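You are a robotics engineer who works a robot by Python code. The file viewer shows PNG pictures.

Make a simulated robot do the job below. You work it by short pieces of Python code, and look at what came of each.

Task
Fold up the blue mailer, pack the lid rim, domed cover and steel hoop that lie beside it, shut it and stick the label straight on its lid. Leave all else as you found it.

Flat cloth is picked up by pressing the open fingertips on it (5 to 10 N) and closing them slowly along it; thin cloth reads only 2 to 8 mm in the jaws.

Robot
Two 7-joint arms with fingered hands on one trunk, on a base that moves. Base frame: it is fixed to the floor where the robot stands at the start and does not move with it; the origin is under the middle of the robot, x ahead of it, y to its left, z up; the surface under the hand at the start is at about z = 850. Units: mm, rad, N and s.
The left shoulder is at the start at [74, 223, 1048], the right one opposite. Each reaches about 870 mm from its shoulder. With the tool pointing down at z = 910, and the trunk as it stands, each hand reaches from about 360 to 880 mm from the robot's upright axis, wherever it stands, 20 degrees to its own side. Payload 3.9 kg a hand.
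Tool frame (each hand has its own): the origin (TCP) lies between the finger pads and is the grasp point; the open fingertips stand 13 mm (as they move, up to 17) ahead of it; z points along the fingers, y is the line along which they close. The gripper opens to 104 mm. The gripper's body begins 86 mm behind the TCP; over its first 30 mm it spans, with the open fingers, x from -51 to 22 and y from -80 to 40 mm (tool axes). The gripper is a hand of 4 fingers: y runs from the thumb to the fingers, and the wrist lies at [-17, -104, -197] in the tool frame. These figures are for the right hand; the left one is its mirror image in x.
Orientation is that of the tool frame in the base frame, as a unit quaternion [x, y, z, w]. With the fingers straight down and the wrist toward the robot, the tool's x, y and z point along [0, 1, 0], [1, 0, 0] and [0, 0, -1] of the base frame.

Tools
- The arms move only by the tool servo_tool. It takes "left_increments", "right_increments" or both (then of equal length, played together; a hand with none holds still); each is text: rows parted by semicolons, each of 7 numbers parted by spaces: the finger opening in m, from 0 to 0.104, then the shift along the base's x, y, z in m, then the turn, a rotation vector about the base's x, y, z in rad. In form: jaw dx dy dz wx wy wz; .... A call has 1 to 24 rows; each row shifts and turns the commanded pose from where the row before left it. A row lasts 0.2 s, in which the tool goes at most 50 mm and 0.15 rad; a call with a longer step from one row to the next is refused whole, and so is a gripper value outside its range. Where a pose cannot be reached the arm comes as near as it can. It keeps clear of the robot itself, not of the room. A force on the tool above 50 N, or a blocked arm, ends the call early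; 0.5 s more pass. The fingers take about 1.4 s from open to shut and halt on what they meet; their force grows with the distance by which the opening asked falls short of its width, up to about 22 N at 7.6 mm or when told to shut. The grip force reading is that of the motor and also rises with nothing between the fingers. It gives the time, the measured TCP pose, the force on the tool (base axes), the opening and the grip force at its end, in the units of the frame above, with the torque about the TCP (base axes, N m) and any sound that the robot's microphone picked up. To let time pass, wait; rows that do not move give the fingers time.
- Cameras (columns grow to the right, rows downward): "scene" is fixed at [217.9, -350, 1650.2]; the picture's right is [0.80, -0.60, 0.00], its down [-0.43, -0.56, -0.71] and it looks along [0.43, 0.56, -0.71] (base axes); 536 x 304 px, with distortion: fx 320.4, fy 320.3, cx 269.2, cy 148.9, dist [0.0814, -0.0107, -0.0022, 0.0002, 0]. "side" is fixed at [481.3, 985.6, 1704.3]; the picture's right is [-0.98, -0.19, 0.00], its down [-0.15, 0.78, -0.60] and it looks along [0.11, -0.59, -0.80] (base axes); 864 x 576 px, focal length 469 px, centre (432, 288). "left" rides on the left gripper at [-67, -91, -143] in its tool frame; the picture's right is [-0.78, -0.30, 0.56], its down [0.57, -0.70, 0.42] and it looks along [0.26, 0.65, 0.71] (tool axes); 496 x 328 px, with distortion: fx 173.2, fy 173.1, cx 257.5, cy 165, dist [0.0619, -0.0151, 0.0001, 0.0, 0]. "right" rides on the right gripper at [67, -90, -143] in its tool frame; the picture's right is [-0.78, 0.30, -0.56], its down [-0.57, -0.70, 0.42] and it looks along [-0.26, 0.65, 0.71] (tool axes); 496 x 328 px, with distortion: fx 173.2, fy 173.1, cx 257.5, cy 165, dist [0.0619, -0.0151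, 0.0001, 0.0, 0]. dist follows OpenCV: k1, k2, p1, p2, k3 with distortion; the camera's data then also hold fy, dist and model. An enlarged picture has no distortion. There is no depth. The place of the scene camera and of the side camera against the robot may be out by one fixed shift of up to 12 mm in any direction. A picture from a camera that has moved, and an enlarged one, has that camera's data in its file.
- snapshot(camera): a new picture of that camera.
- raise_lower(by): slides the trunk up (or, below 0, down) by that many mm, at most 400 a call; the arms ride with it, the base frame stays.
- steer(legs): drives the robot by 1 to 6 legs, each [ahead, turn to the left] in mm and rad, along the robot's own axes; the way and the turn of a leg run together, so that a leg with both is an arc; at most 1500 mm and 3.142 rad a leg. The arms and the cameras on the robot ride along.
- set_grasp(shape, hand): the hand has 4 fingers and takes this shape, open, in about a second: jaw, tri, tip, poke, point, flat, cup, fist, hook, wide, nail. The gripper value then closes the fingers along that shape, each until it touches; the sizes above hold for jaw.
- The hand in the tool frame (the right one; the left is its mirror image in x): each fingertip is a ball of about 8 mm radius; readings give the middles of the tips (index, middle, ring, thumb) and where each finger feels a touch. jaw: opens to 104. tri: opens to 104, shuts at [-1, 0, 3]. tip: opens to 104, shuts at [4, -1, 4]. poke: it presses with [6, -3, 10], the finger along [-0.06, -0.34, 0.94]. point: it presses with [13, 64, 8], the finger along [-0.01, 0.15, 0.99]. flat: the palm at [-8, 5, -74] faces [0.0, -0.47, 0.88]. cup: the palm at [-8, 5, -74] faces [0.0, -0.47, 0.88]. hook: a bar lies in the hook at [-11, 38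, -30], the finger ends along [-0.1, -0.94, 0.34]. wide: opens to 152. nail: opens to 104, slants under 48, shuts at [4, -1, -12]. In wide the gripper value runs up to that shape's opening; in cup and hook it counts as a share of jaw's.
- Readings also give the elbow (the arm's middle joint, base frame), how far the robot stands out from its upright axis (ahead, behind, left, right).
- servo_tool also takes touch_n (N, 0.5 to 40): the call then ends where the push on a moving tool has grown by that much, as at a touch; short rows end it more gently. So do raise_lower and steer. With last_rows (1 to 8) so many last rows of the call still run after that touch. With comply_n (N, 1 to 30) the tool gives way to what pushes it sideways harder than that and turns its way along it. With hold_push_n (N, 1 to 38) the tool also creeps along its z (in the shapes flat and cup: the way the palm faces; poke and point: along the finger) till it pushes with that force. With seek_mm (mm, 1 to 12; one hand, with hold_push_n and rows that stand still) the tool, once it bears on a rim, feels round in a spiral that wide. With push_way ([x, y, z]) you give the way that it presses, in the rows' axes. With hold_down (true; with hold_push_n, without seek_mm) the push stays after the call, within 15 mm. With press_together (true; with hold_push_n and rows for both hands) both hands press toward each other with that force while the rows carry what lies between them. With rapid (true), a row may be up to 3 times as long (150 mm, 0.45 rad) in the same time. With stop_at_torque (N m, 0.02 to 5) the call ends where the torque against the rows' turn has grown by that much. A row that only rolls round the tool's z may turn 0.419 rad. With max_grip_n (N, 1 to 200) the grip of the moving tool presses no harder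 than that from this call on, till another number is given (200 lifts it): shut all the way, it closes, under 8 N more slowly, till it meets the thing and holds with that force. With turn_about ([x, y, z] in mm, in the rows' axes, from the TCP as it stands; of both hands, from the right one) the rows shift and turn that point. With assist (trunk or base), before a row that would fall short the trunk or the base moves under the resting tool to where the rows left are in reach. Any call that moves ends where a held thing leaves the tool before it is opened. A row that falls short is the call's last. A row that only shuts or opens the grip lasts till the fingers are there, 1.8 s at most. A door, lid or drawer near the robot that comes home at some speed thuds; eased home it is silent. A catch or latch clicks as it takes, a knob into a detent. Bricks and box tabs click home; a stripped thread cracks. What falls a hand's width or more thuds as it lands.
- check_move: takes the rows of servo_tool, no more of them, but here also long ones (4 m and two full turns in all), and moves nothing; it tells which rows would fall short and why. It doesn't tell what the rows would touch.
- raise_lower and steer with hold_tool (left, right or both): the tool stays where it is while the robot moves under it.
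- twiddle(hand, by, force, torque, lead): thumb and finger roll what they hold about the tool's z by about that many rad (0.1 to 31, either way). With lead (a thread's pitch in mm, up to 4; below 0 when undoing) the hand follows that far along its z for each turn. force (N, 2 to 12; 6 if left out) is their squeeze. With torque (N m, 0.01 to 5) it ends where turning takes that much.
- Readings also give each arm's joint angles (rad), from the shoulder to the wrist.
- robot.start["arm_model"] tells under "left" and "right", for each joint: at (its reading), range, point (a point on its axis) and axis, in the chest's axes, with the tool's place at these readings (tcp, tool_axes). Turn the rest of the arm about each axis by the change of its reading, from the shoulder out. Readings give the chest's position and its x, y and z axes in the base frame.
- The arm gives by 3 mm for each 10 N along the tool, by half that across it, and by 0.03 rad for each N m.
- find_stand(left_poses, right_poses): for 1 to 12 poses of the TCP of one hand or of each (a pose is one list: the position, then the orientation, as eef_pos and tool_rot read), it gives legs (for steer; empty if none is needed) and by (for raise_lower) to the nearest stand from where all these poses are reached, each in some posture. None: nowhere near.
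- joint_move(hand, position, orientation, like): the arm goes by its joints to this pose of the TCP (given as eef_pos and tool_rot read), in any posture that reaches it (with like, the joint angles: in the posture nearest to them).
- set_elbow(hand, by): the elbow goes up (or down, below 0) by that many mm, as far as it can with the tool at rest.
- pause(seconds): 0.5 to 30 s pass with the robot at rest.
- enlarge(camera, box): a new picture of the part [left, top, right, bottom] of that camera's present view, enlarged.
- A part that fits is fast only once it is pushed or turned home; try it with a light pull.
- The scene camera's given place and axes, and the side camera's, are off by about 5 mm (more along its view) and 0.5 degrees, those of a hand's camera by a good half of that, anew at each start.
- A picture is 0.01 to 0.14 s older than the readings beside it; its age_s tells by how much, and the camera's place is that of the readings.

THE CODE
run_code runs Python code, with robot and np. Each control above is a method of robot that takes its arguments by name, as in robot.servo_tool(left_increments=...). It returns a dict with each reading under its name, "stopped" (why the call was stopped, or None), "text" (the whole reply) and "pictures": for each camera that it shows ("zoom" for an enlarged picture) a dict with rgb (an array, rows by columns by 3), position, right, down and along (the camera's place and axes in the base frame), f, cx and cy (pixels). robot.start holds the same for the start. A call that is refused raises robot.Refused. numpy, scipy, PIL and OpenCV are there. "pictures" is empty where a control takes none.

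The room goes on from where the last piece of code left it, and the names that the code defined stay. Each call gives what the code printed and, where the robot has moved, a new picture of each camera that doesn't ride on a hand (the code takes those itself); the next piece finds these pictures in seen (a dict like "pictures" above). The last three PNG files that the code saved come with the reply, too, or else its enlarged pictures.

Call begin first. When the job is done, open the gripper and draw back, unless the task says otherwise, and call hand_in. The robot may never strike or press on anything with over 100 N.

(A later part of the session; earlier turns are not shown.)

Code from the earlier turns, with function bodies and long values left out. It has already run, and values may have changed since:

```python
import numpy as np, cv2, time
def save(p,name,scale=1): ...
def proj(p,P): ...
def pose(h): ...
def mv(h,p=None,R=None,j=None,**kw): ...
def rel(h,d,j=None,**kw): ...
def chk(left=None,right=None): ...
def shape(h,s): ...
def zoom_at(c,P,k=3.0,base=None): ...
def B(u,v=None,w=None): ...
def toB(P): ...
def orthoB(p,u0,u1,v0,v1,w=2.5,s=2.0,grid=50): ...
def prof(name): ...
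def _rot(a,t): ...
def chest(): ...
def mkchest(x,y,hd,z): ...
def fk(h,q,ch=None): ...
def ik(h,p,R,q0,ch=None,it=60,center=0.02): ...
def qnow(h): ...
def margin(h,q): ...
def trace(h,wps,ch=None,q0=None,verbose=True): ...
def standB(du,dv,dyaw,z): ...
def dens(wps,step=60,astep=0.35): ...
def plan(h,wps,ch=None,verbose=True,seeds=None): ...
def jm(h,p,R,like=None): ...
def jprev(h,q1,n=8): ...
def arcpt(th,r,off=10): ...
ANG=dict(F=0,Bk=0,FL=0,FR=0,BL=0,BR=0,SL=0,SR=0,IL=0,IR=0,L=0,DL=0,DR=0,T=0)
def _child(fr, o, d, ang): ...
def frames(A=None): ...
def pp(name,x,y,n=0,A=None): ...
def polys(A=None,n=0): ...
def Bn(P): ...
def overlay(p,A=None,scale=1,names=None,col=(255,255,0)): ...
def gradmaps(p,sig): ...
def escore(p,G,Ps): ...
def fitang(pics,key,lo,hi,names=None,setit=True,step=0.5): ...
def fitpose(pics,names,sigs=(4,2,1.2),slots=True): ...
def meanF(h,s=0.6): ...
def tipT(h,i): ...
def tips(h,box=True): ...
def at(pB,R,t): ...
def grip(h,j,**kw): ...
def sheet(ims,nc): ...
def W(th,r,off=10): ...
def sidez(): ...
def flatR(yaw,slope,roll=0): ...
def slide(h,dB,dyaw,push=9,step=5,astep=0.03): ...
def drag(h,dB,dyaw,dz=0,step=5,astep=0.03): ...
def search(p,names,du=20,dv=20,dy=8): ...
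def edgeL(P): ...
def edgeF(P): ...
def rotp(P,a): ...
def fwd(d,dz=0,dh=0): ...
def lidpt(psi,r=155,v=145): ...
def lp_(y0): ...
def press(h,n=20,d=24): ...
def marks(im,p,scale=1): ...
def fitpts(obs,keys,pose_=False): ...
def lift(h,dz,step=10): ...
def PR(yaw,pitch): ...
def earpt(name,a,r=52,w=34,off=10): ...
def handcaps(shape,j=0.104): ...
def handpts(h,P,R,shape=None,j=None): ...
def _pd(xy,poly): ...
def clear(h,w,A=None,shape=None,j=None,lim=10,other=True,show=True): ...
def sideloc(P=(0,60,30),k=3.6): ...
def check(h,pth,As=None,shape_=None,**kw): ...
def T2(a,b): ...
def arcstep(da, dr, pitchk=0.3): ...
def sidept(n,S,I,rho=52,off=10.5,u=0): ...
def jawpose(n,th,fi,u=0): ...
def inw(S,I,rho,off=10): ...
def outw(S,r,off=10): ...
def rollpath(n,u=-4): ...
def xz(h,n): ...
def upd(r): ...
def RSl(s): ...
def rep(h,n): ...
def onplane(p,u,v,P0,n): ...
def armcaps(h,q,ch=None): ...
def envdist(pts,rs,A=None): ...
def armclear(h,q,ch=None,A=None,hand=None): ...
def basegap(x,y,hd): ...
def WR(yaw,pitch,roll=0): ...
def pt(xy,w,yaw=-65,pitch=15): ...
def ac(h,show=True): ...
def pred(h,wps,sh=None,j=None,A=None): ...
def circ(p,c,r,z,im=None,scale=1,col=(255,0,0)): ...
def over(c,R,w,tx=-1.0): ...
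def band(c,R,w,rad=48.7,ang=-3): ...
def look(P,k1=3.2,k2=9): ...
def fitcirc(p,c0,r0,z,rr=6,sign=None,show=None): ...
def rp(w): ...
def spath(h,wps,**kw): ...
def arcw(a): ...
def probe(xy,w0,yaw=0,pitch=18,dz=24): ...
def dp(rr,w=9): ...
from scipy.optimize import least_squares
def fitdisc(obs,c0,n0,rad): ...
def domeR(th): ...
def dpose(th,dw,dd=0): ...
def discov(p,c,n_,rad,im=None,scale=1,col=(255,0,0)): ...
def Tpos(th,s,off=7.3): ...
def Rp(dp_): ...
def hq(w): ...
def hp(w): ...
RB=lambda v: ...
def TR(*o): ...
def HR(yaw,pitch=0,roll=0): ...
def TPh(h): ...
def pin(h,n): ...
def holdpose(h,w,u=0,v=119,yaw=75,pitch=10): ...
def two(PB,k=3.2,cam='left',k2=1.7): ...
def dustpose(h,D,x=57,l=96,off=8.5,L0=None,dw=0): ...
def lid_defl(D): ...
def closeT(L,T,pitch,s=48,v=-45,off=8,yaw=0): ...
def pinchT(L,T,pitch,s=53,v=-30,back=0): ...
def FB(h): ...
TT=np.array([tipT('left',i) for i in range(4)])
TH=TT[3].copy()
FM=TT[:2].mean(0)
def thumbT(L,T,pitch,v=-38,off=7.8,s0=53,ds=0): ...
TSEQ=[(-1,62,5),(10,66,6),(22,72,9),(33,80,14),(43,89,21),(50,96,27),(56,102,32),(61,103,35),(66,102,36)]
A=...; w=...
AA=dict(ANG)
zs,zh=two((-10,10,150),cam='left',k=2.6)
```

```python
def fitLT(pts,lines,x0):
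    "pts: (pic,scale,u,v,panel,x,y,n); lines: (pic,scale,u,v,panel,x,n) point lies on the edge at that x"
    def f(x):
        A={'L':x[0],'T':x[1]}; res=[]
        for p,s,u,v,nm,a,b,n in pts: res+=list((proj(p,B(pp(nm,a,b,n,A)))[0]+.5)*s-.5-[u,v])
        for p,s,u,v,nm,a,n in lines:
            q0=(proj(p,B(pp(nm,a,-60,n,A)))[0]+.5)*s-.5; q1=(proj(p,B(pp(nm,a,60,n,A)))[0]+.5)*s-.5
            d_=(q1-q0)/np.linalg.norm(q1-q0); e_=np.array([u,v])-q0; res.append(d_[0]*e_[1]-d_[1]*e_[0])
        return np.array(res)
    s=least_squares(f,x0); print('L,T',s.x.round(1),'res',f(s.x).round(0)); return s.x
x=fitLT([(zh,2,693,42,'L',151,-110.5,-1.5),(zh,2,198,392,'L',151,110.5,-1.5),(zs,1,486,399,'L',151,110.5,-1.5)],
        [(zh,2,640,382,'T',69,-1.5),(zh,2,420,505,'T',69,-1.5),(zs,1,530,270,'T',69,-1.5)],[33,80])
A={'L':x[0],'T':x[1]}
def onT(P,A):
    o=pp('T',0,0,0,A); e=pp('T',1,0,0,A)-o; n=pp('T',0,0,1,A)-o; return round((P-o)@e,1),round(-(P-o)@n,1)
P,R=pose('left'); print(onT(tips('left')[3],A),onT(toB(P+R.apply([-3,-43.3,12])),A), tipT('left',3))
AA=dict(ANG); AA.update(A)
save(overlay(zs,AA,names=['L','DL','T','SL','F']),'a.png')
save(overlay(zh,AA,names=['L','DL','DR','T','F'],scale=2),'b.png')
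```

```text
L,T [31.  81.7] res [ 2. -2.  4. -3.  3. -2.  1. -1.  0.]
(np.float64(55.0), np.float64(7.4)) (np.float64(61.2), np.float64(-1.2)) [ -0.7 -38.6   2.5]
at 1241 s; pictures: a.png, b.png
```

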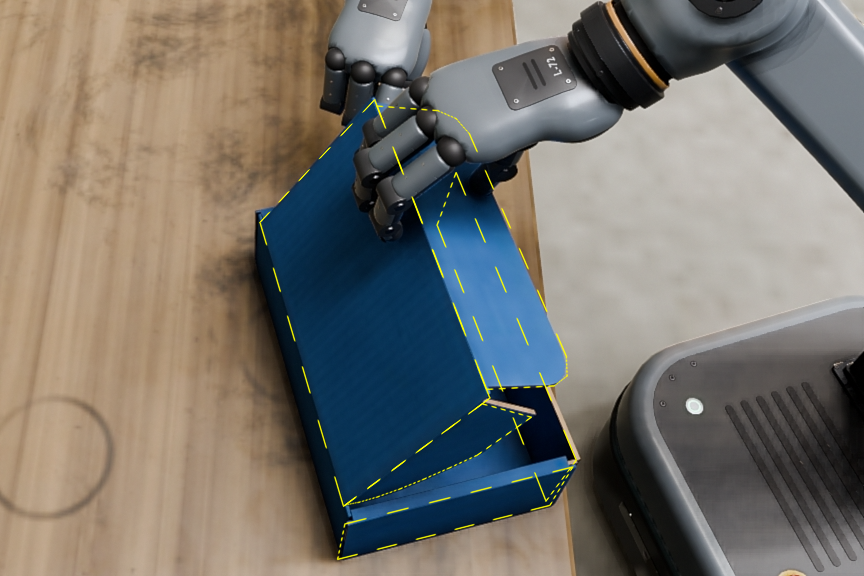

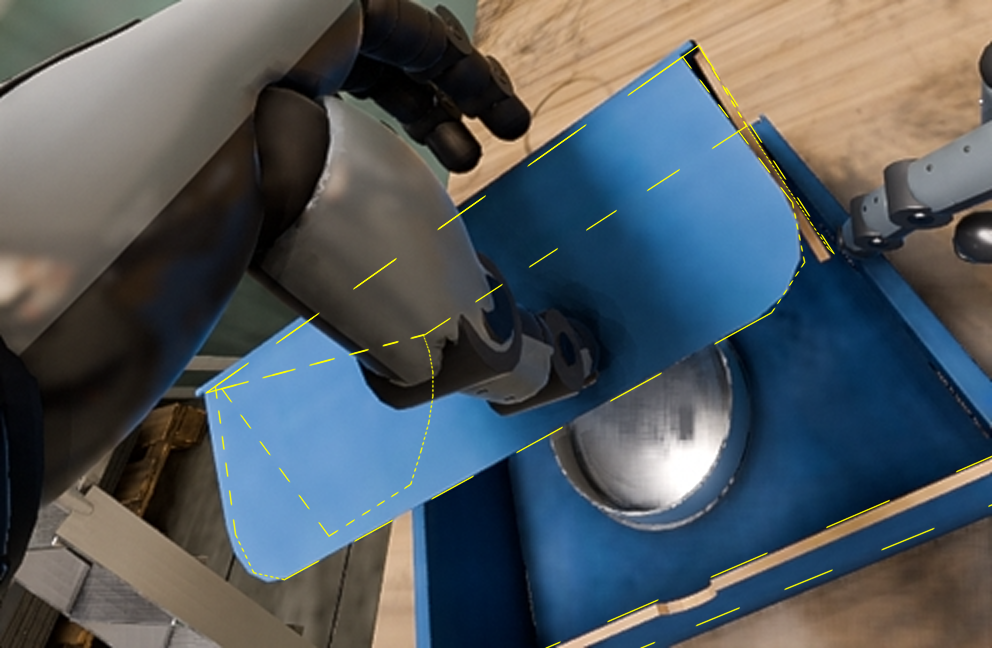

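```python
for a in [(22,72,9),(10,66,6),(2,63,5)]:
    r=spath('left',[thumbT(*a)[0]],step=7,astep=0.05)
r=mv('left',*thumbT(0,62,5,off=20)[0],step=6)
r=mv('left',*thumbT(0,62,5,off=14,s0=42)[0],step=6)
for a,s0 in [((1,63,5),42),((10,66,6),44),((22,72,9),47),((33,80,14),49),((43,89,21),49)]:
    w,A=thumbT(*a,s0=s0,off=8.5)
    r=spath('left',[w],step=6,astep=0.04); print(a,FB('left'),r.get('left_touch'))
    if r.get('stopped'): break
AA=dict(ANG); AA.update(A)
zs,zh=two((-20,10,130),cam='left',k=2.6)
save(overlay(zs,AA,names=['L','DL','T','SL','F']),'a.png')
save(overlay(zh,AA,names=['L','DL','DR','T','F'],scale=2),'b.png')
```

```text
left pos [ 476.   548.3 1079. ] F [0.6, -0.5, 0.7] T [-0.03, 0.06, 0.02] w 60.7 gf 0.1
  left pos [ 503.5  562.2 1099.6] F [0.1, 0.2, 0.3] T [0.01, -0.01, 0.03] w 60.4 gf 0.0
  left pos [ 524.4  571.4 1113.2] F [1.0, -0.6, -0.4] T [0.01, 0.0, -0.01] w 60.4 gf 0.1
  left pos [ 539.6  576.5 1126.5] F [0.7, 0.4, -0.7] T [-0.02, -0.02, 0.02] w 60.4 gf 0.2
  left pos [ 543.8  580.3 1115.6] F [0.0, 0.5, -0.4] T [0.01, -0.02, -0.02] w 60.4 gf 0.0
  left pos [ 537.4  577.  1109.3] F [0.3, -0.2, -0.7] T [0.04, 0.01, 0.01] w 60.4 gf 0.0
(1, 63, 5) [-0.3  0.4 -0. ] None
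  left pos [ 512.7  563.7 1100.4] F [0.0, 1.2, -0.1] T [-0.01, 0.02, 0.01] w 60.4 gf 0.1
(10, 66, 6) [ 0.1  0.2 -0.2] None
  left pos [ 480.3  551.9 1079.8] F [0.8, 1.2, 1.2] T [0.01, 0.03, -0.01] w 60.1 gf 0.0
(22, 72, 9) [0.3 0.1 1.4] [None, None, None, [-4.0, -43.1, 12.3]]
  left pos [ 456.1  540.8 1054. ] F [-0.1, 1.0, 2.4] T [-0.04, 0.11, -0.04] w 61.0 gf 0.0
(33, 80, 14) [-0.2  1.1  1.9] [None, None, None, [-3.5, -43.1, 11.4]]
  left pos [ 442.7  531.5 1030.7] F [-1.1, -0.8, 2.3] T [-0.09, 0.12, -0.01] w 60.4 gf 0.1
(43, 89, 21) [-1.6  0.4  2.9] [None, None, None, [1.3, -39.1, 10.5]]
at 1259 s; pictures: scene, side, a.png, b.png
```

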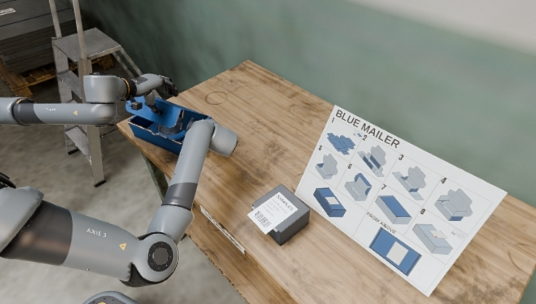

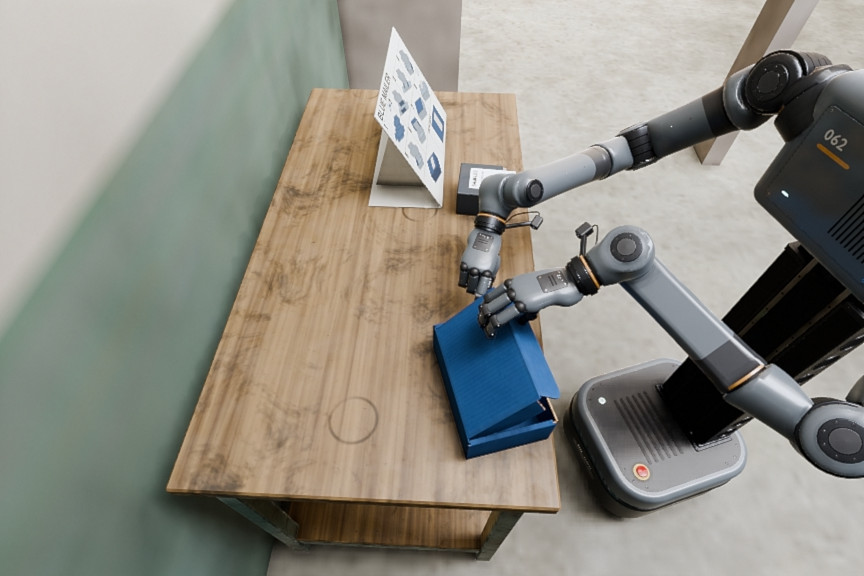

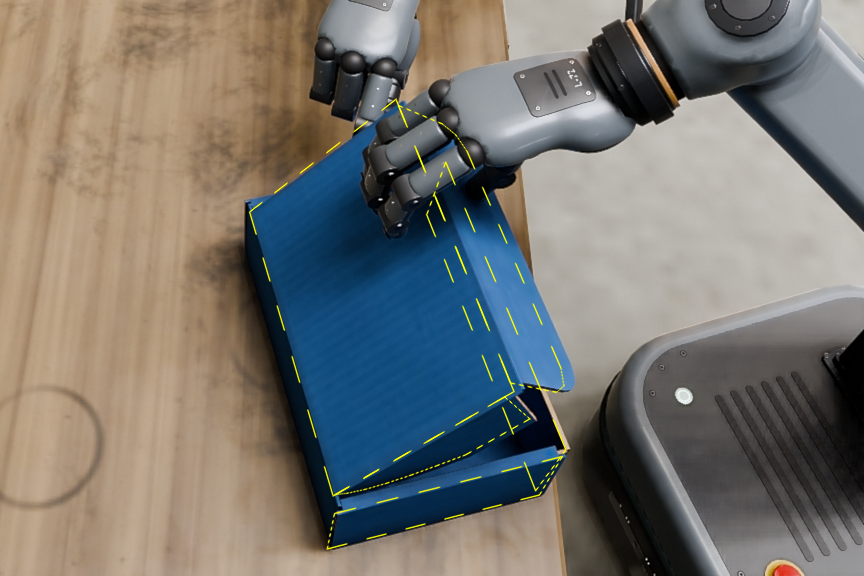

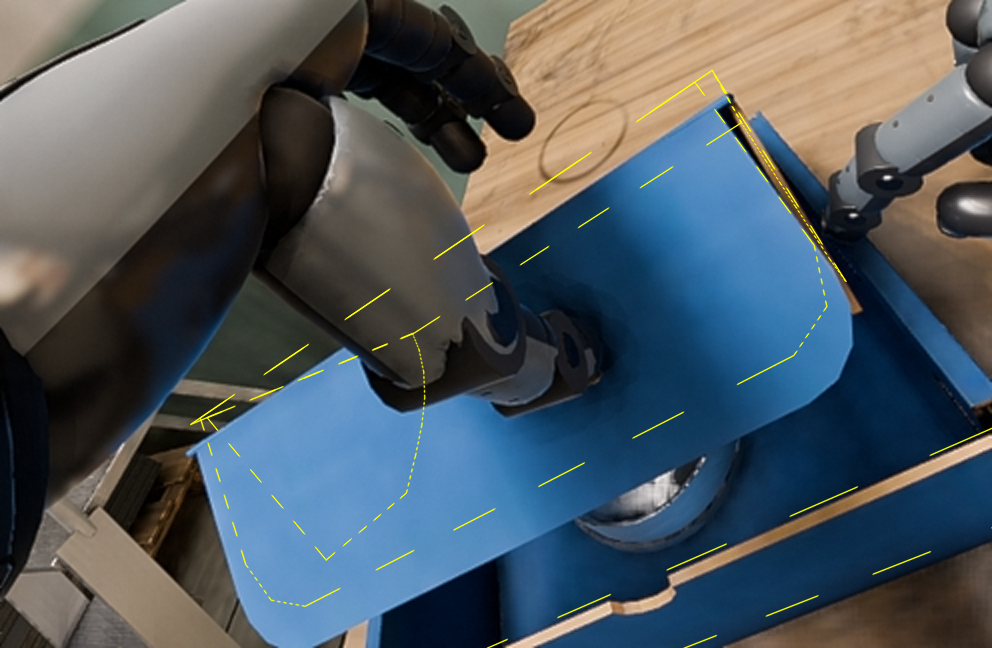

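```python
x=fitLT([(zh,2,728,95,'L',151,-110.5,-1.5),(zh,2,188,452,'L',151,110.5,-1.5),(zs,1,523,391,'L',151,110.5,-1.5)],
        [(zh,2,700,458,'T',69,-1.5),(zh,2,440,583,'T',69,-1.5),(zs,1,535,280,'T',69,-1.5)],[45,85])
A={'L':x[0],'T':x[1]}
P,R=pose('left'); print(onT(tips('left')[3],A),onT(toB(P+R.apply([1.3,-39.1,10.5])),A), tipT('left',3),pp('T',69,0,0,A))
AA=dict(ANG); AA.update(A)
save(overlay(zs,AA,names=['L','DL','T','SL','F']),'a.png')
save(overlay(zh,AA,names=['L','DL','DR','T','F'],scale=2),'b.png')
```

```text
L,T [46.8 83. ] res [ 2. -0.  8. -4. -1.  1. -0.  1. -0.]
(np.float64(32.7), np.float64(9.0)) (np.float64(36.1), np.float64(1.1)) [ -0.1 -38.5   2. ] [-86.7   0.  133.7]
at 1259 s; pictures: a.png, b.png
```

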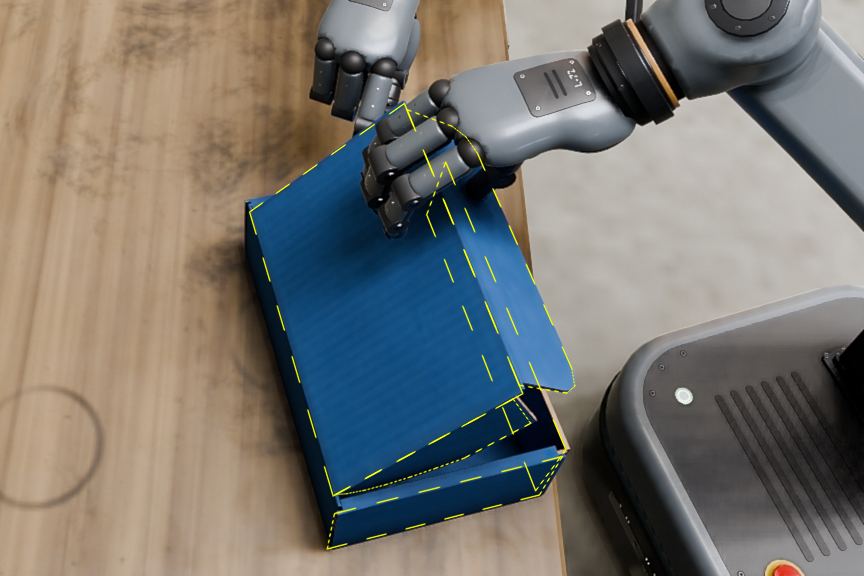

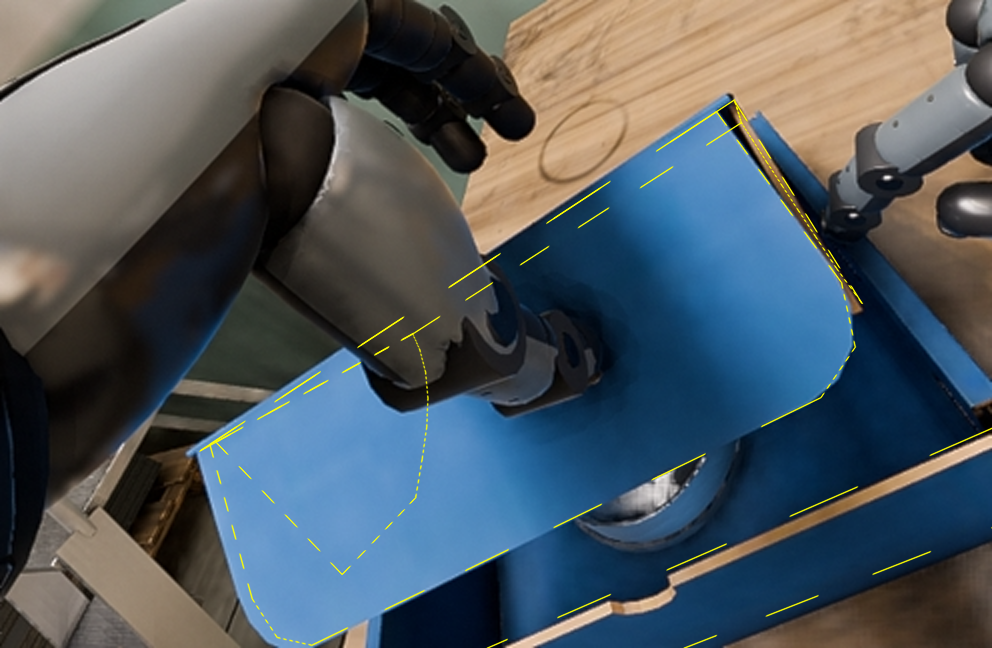

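```python
def thumbT2(L,T,pitch,v=-38,off=7.8,s0=32.7):
    A={'L':L,'T':T}
    s=s0-6.3*np.radians(L+T-pitch-109)
    return at(pp('T',s,v,-off,A),HR(0,pitch),TH),A
for a,off in [((49,89,25),8.3),((52,96,29),7.6),((55,102,33),7.0)]:
    w,A=thumbT2(*a,off=off)
    r=spath('left',[w],step=3,astep=0.03); print(a,FB('left'),r.get('left_touch'),tips('left')[3],toB(w[0]+w[1].apply(TH)))
    if r.get('stopped'): break
AA=dict(ANG); AA.update(A)
zs,zh=two((-30,10,110),cam='left',k=2.6)
save(overlay(zs,AA,names=['L','DL','T','SL','F']),'a.png')
save(overlay(zh,AA,names=['L','DL','DR','T','F'],scale=2),'b.png')
```

```text
left pos [ 439.1  532.4 1026.5] F [-2.7, -2.6, 2.8] T [-0.12, 0.12, 0.06] w 61.9 gf 0.0
(49, 89, 25) [-3.3 -0.6  3.2] [None, None, None, [-0.5, -37.4, 9.3]] [-67.1 -39.7 155.4] [-65.6 -38.  155.3]
  left pos [ 438.7  530.9 1015.5] F [-2.8, -4.1, 3.8] T [-0.13, 0.14, 0.03] w 63.2 gf 0.0
(52, 96, 29) [-5.3 -0.5  3.5] [None, None, None, [0.9, -35.6, 9.4]] [-65.6 -38.2 142.5] [-65.9 -38.  144.9]
  left pos [ 436.6  531.6 1011.1] F [-3.6, -3.6, 4.5] T [-0.13, 0.16, 0.08] w 61.5 gf 0.0
(55, 102, 33) [-4.9 -0.6  3.1] [None, None, None, [-1.1, -35.8, 7.8]] [-66.3 -36.4 136.2] [-65.9 -38.  135.5]
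at 1264 s; pictures: scene, side, a.png, b.png
```

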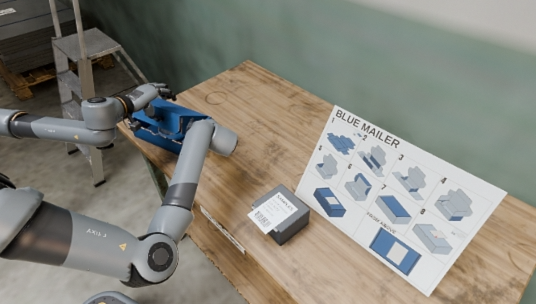

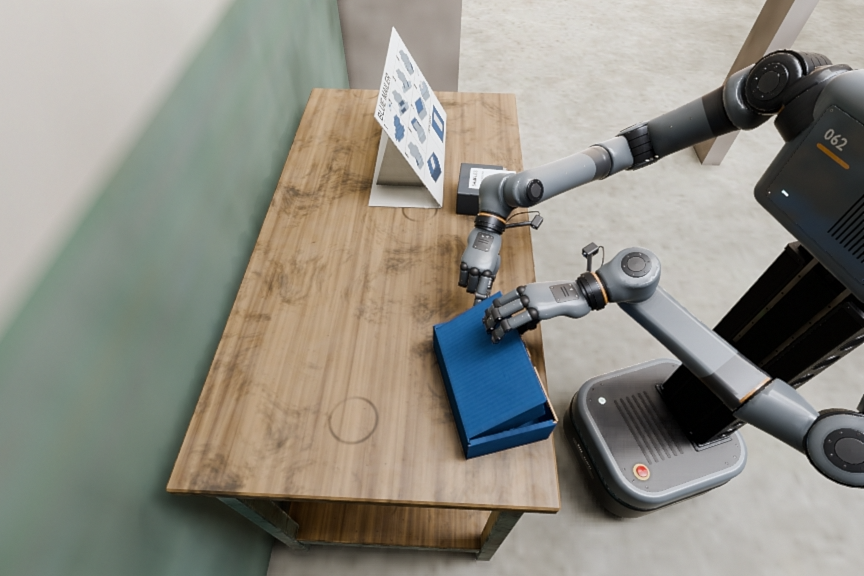

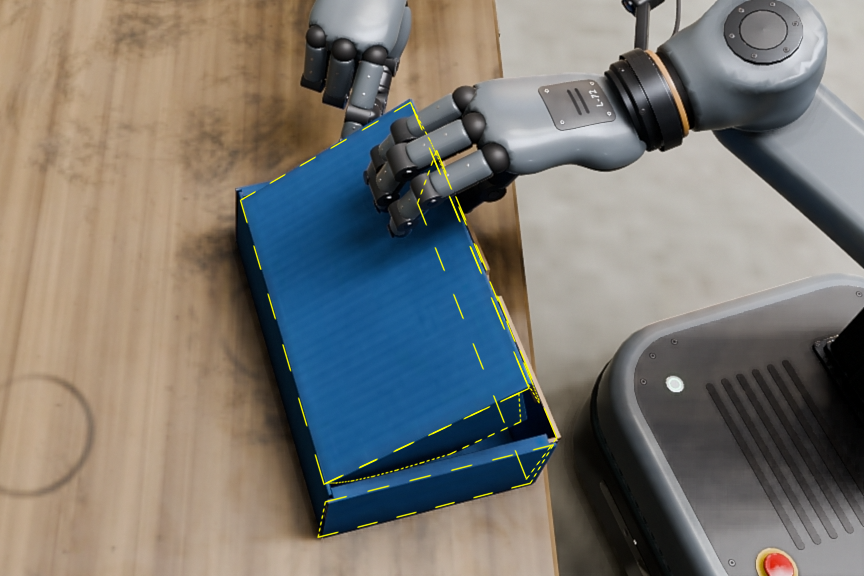

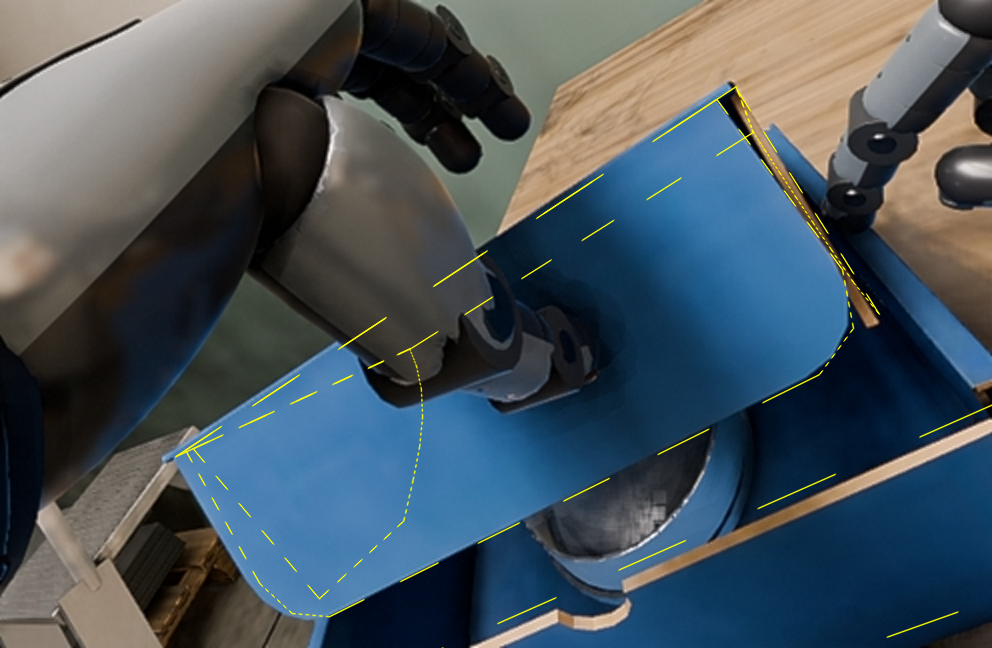

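```python
for a in [(59,102,34),(63,101.5,35),(67,100.5,36)]:
    w,A=thumbT2(*a,off=7.0)
    r=spath('left',[w],step=3,astep=0.03); f=FB('left'); print(a,f,r.get('left_touch'),tips('left')[3],toB(w[0]+w[1].apply(TH)))
    if r.get('stopped') or f[2]>7: break
AA=dict(ANG); AA.update(A)
zs,zh=two((-30,10,100),cam='left',k=2.6)
save(overlay(zs,AA,names=['L','T','SL','F']),'a.png')
save(zh,'b.png',2)
```

```text
left pos [ 432.9  530.3 1002.3] F [-4.4, -3.3, 3.5] T [-0.1, 0.12, 0.07] w 61.6 gf 0.0
(59, 102, 34) [-4.4  0.7  2.3] [None, None, None, [1.4, -35.5, 8.5]] [-69.7 -35.9 127. ] [-69.5 -38.  125.8]
  left pos [430.2 528.7 989.6] F [-4.3, -2.6, 3.2] T [-0.06, 0.16, 0.0] w 60.8 gf 0.0
(63, 101.5, 35) [-3.6  2.2  2.7] [None, None, None, [0.7, -32.9, 6.3]] [-73.2 -39.2 113.8] [-72.7 -38.  115.9]
  left pos [427.4 527.8 981.3] F [-3.3, -0.9, 1.8] T [-0.08, 0.13, 0.02] w 60.6 gf 0.0
(67, 100.5, 36) [-3.3  1.2  2.1] [None, None, None, [-0.8, -33.3, 7.2]] [-74.  -37.2 105.8] [-75.6 -38.  105.8]
at 1269 s; pictures: scene, side, a.png, b.png
```

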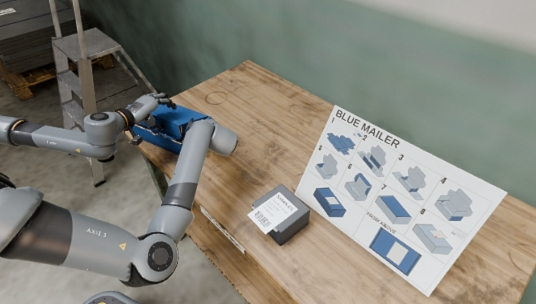

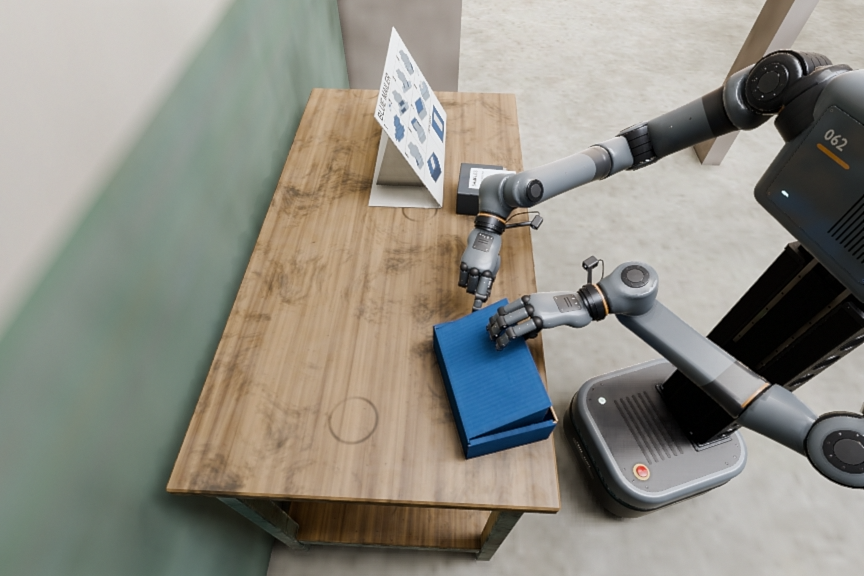

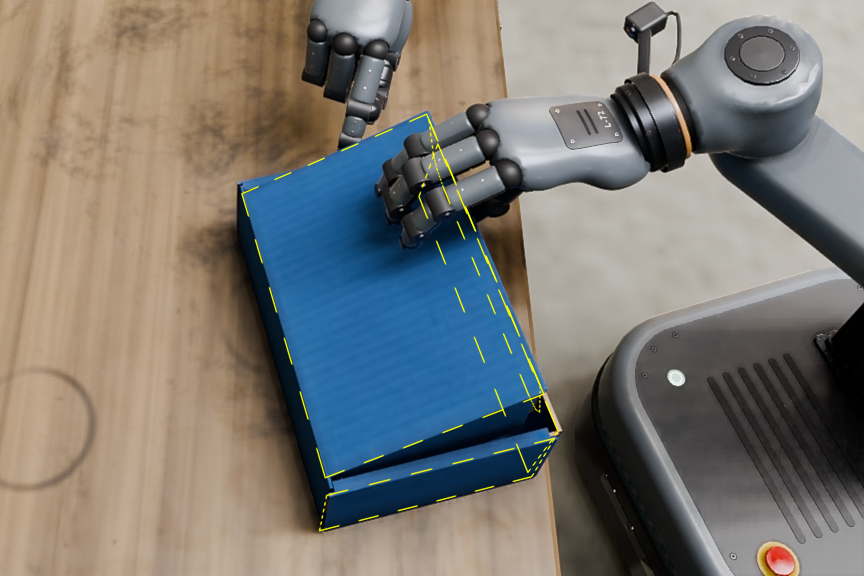

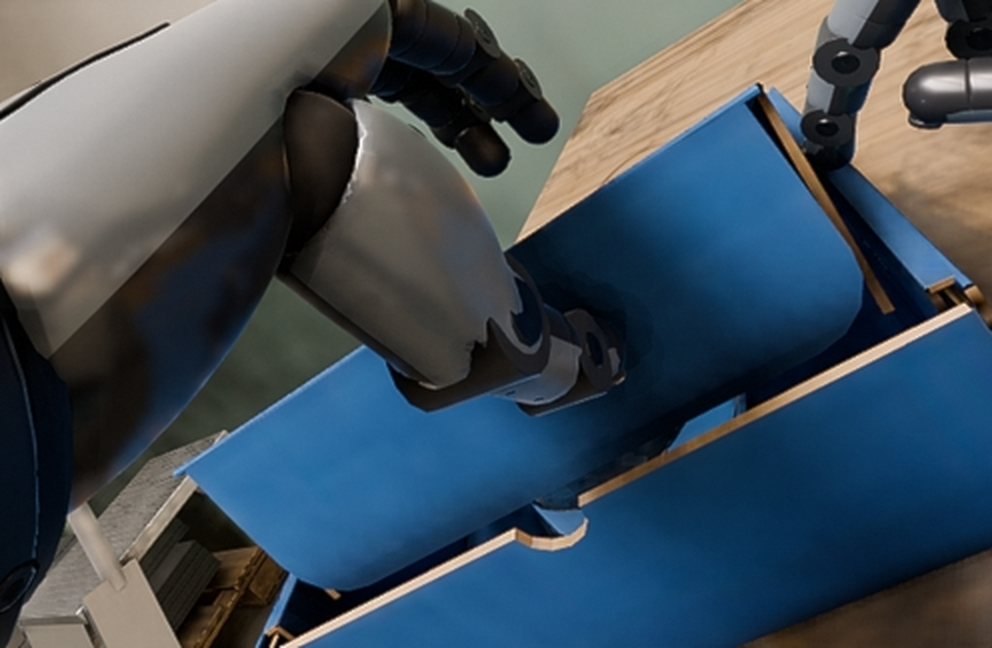

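```python
def onL(P,A):
    o=pp('L',0,0,0,A); e=pp('L',1,0,0,A)-o; n=pp('L',0,0,1,A)-o; return round(float((P-o)@e),1),round(float(-(P-o)@n),1)
SEQ=[(70,99,33),(73,97.5,27),(74,96.5,21),(74.5,96,15)]
for a in SEQ:
    w,A=thumbT2(*a,off=7.2); print(a,'thumb',toB(w[0]+w[1].apply(TH)).round(0),'fing on lid',onL(toB(w[0]+w[1].apply(FM)),A))
for a in SEQ:
    w,A=thumbT2(*a,off=7.2)
    r=spath('left',[w],step=3,astep=0.04); f=FB('left'); print(a,f,r.get('left_touch'),tips('left')[3],onL(tips('left')[1],A))
    if r.get('stopped') or f[2]>7: break
AA=dict(ANG); AA.update(A)
zs,zh=two((-30,10,100),cam='left',k=2.6)
save(overlay(zs,AA,names=['L','SL','F']),'a.png')
save(zh,'b.png',2)
```

```text
(70, 99, 33) thumb [-78. -38.  99.] fing on lid (104.6, 29.5)
(73, 97.5, 27) thumb [-79. -38.  92.] fing on lid (96.7, 22.2)
(74, 96.5, 21) thumb [-80. -38.  90.] fing on lid (91.4, 15.6)
(74.5, 96, 15) thumb [-80. -38.  89.] fing on lid (87.1, 8.9)
  left pos [426.4 526.7 972.1] F [-2.9, -0.8, 0.8] T [-0.06, 0.12, 0.0] w 60.8 gf 0.1
(70, 99, 33) [-2.4  1.   1.3] [None, None, None, [0.0, -34.2, 6.8]] [-77.7 -37.4  97.6] (104.3, 29.7)
  left pos [426.4 527.3 965.1] F [-2.4, -2.3, 0.9] T [-0.07, 0.08, 0.0] w 63.5 gf 0.0
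(73, 97.5, 27) [-2.8  0.3  0.9] [None, None, None, [-0.2, -32.9, 6.9]] [-79.6 -36.8  93.9] (97.7, 25.5)
  left pos [429.  526.5 954.7] F [-3.1, -1.1, 2.2] T [-0.03, 0.1, 0.0] w 60.0 gf 0.1
(74, 96.5, 21) [-2.3  2.4  1.6] [None, None, None, [1.2, -33.1, 5.2]] [-80.4 -38.5  86.6] (90.0, 14.3)
  left pos [429.8 527.9 953.2] F [-2.6, -1.3, 0.9] T [-0.03, 0.02, 0.01] w 60.1 gf 0.0
(74.5, 96, 15) [-3.1  1.3  1.4] [None, [8.2, 38.4, 12.5], None, [-0.8, -32.5, 5.6]] [-80.1 -38.7  89.3] (86.7, 10.5)
at 1276 s; pictures: scene, side, a.png, b.png
```

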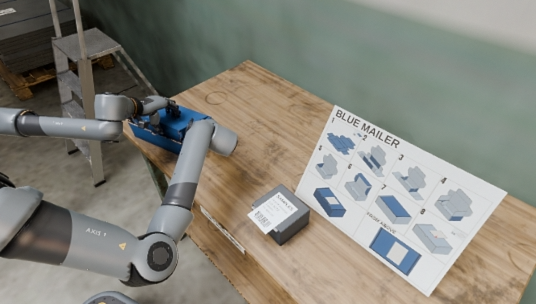

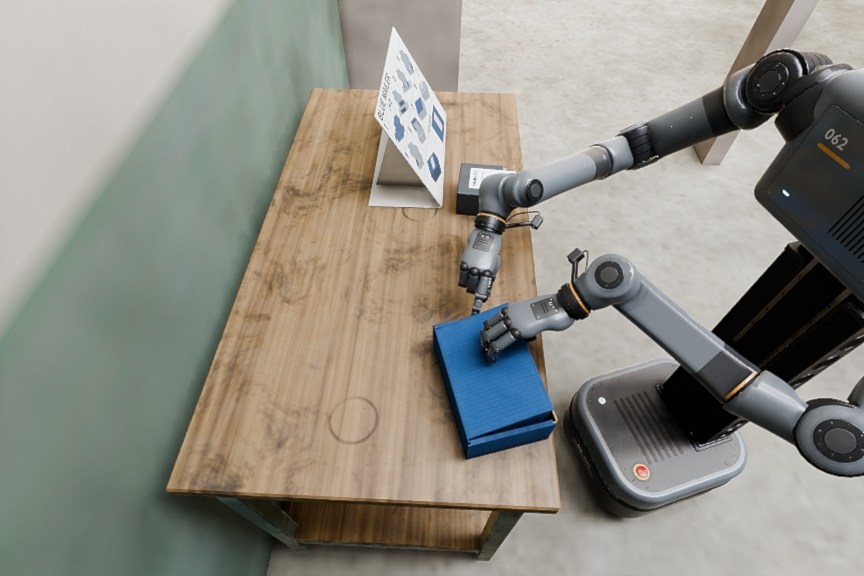

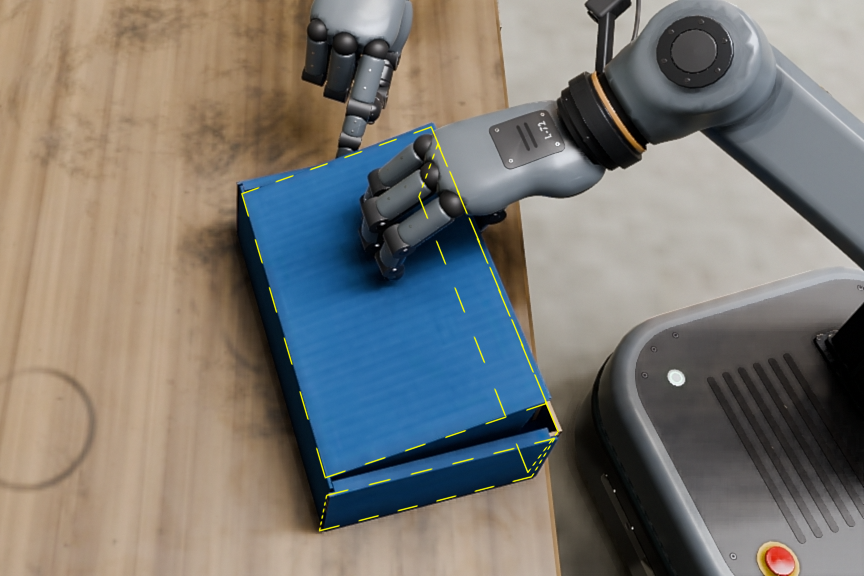

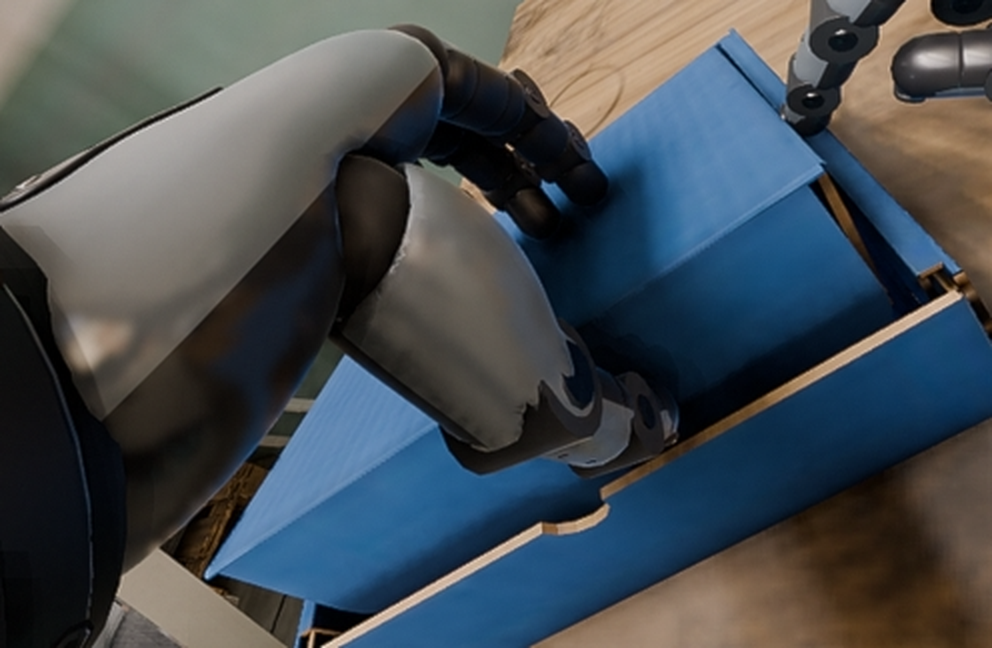

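```python
def fingL(L,l,pitch,v=-37,off=10.5):
    A={'L':L}
    return at(pp('L',l,v,-off,A),HR(0,pitch),FM)
for a in [(75.5,90,11),(77,93,5),(79,94,-2)]:
    w=fingL(*a); r=spath('left',[w],step=3,astep=0.04); print(a,FB('left'),r.get('left_touch'),tips('left')[3])
r=rel('right',RB([0,-4,25]),step=5)
r=mv('right',*at([-20,-190,150],HR(55,18),TPh('right')),step=12)
for a in [(82,94,-5),(85,94,-7),(88,94,-8)]:
    w=fingL(*a); r=spath('left',[w],step=2.5,astep=0.04); f=FB('left'); print(a,f,r.get('left_touch'),tips('left')[1])
    if r.get('stopped') or f[2]>12: break
AA=dict(ANG); AA.update({'L':a[0],'T':90})
zs,zh=two((-30,10,80),cam='left',k=2.6)
save(overlay(zs,AA,names=['L','SL','F']),'a.png')
save(zh,'b.png',2)
```

```text
left pos [429.6 527.9 956.4] F [0.9, 0.0, 1.4] T [0.04, -0.11, -0.03] w 61.6 gf 5.0
(75.5, 90, 11) [ 0.3 -1.   2.4] [[-11.2, 35.5, 10.0], [11.1, 38.0, 13.3], None, [-0.4, -32.7, 6.2]] [-81.1 -38.   95.3]
   (left-the-tool notice)
  left pos [424.9 524.5 958.7] F [-0.2, 0.6, 0.6] T [0.04, -0.05, 0.01] w 60.4 gf 0.1
(77, 93, 5) [0.5 0.3 1.8] [None, [10.8, 37.1, 12.8], None, None] [-87.7 -39.1 101.8]
  left pos [421.9 524.  961.5] F [0.9, 1.1, 2.5] T [0.02, -0.04, -0.08] w 61.8 gf 0.1
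(79, 94, -2) [ 1.  -0.7  2.5] [None, [11.3, 37.1, 11.8], None, None] [-90.8 -38.1 109.8]
  right pos [496.7 402.8 919.1] F [-1.4, -0.5, 0.7] T [-0.01, 0.0, 0.0] w 95.7 gf 0.1
  right pos [517.  338.8 983.3] F [0.7, -0.3, -0.1] T [-0.03, -0.01, -0.02] w 95.7 gf 0.0
  left pos [419.5 523.6 957.8] F [0.3, -0.3, 1.9] T [0.05, -0.08, -0.04] w 61.6 gf 0.1
(82, 94, -5) [ 0.8 -0.6  1.3] [None, [10.4, 38.1, 13.6], None, None] [-17.5 -26.5 100. ]
  left pos [420.2 524.1 953.3] F [0.6, 0.0, 2.5] T [0.04, -0.05, 0.02] w 60.6 gf 0.2
(85, 94, -7) [-0.2  0.   1. ] [None, [10.1, 36.6, 13.4], None, None] [-17.  -26.8  94.1]
  left pos [420.3 523.3 950. ] F [-0.7, -0.3, 1.0] T [0.01, -0.03, -0.03] w 61.4 gf 0.0
(88, 94, -8) [-0.3  0.   1.6] [[-14.6, 39.9, 11.8], None, None, None] [-16.4 -27.2  90.3]
at 1289 s; pictures: scene, side, a.png, b.png
```

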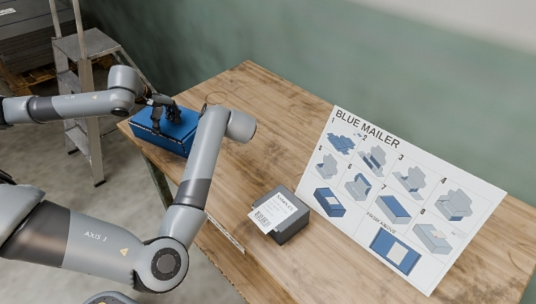

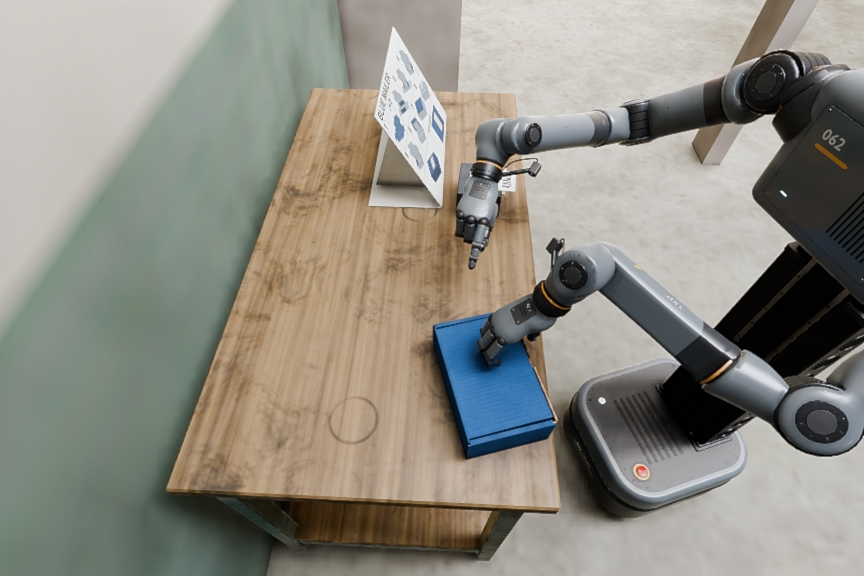

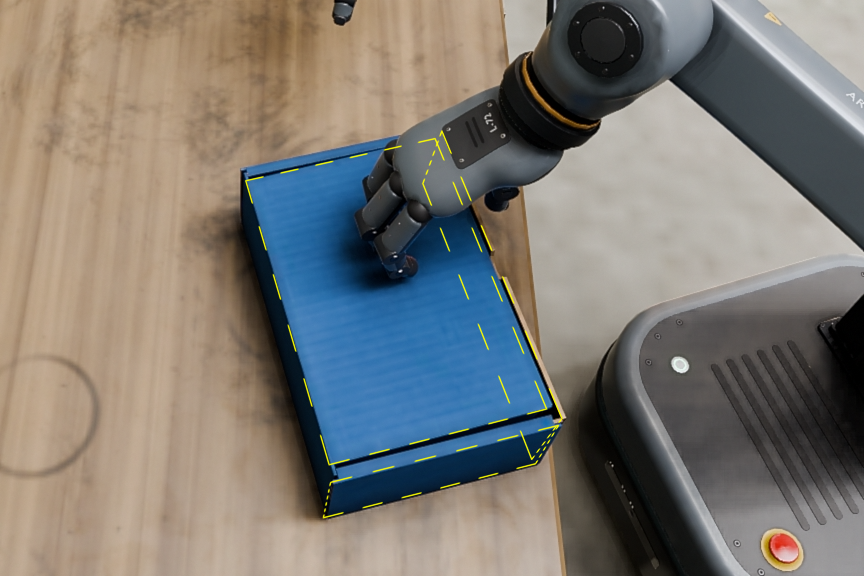

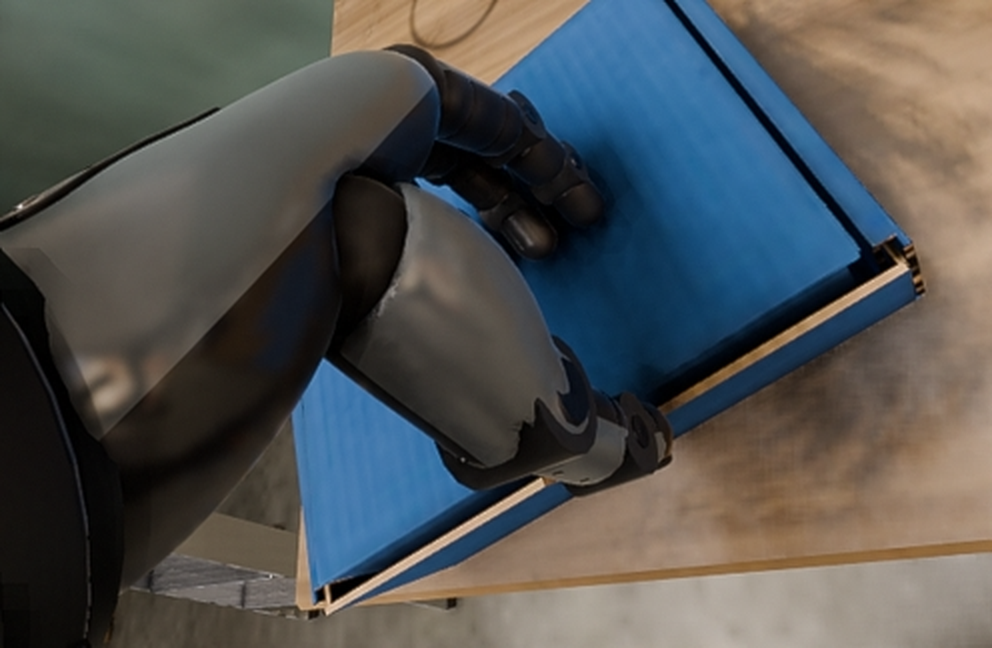

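```python
for k in range(7):
    r=rel('left',[0,0,-1.6],step=0.8,quiet=True); f=FB('left'); print(tips('left')[1],f,r.get('heard'),r.get('stopped'))
    if f[2]>7: break
zs,zh=two((-30,10,80),cam='left',k=2.6)
save(zs,'a.png'); save(zh,'b.png',2)
```

```text
[-18.  -26.9  87.7] [0.1 0.5 1.2] None None
[-18.1 -26.9  87.3] [0.1 0.3 1.6] None None
[-20.4 -25.7  85.3] [0.8 0.1 0.2] None None
[-19.1 -26.9  83.7] [0.1 0.2 0.7] None None
[-20.9 -27.7  84.5] [ 0.4 -0.4  1.8] None None
[-21.4 -27.2  82.8] [ 0.6 -0.   5.2] None None
[-20.6 -27.1  82.6] [-0.1  0.4  7.8] None None
at 1299 s; pictures: scene, side, a.png, b.png
```

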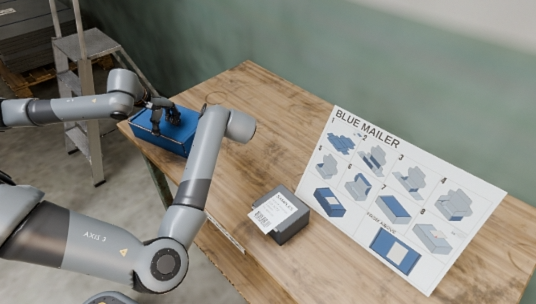

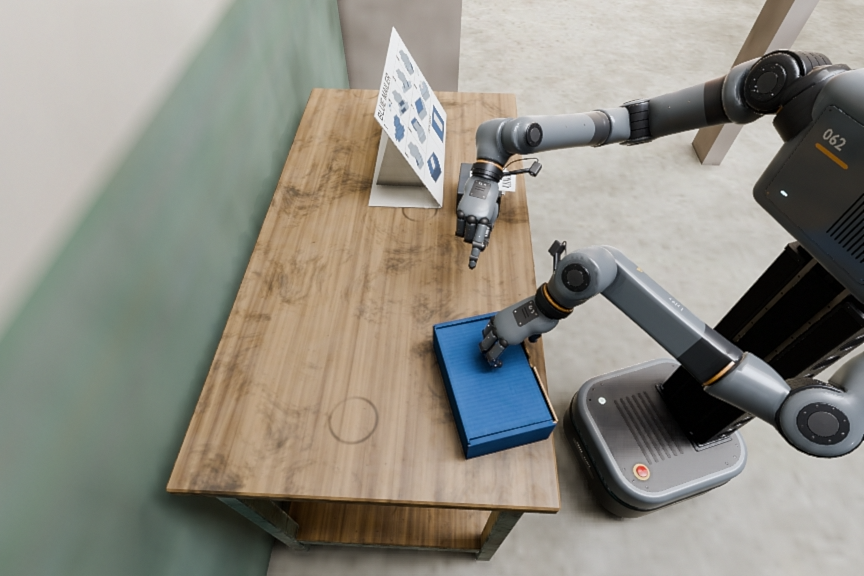

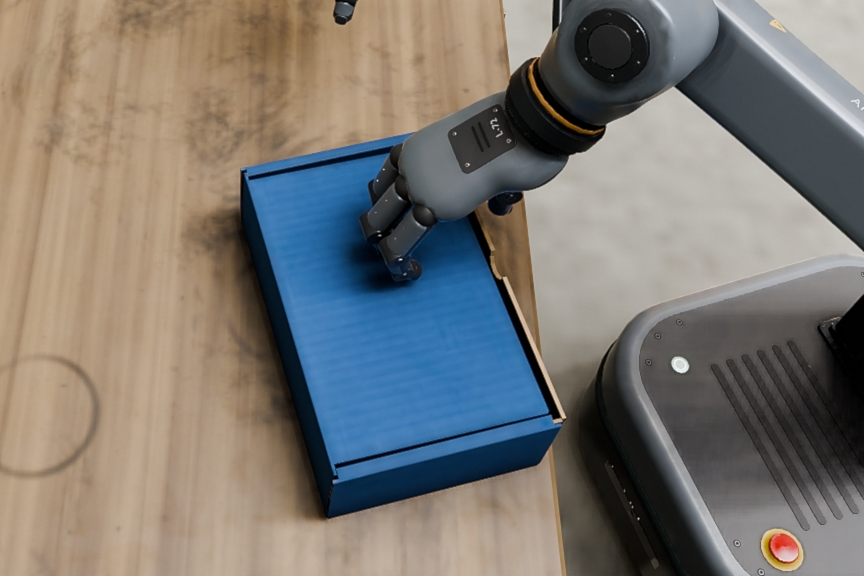

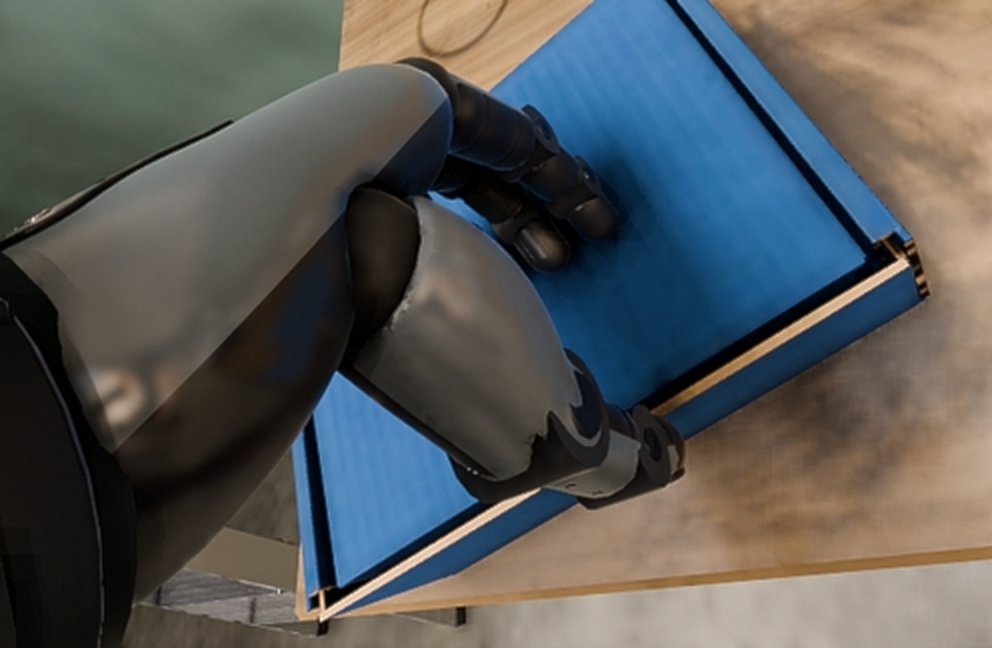

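```python
r=rel('left',[0,0,10],step=2,quiet=True); print(FB('left'),r.get('left_touch'))
r=rel('left',[0,0,40],step=8)
r=mv('left',*at([-10,120,230],HR(-15,15),np.zeros(3)),step=15)
r=robot.pause(seconds=3); upd(r)
ANG['L']=91.5; ANG['T']=88
zs,zh=two((-10,0,70),cam='left',k=3.2,k2=1.6)
save(overlay(zs,ANG,names=['L','SL','F']),'a.png'); save(zh,'b.png',2)
zc=zoom_at('scene',B([0,0,50]),4); save(zc,'c.png',2)
```

```text
[-0.4  0.  -0.2] None
  left pos [419.4 522.5 988.6] F [0.1, 0.6, 0.0] T [0.0, -0.01, 0.06] w 62.0 gf 0.1
  left pos [ 393.3  685.7 1080.6] F [-0.5, 0.4, 0.2] T [0.03, 0.01, -0.02] w 62.0 gf 0.1
at 1308 s; pictures: scene, side, a.png, b.png, c.png
```

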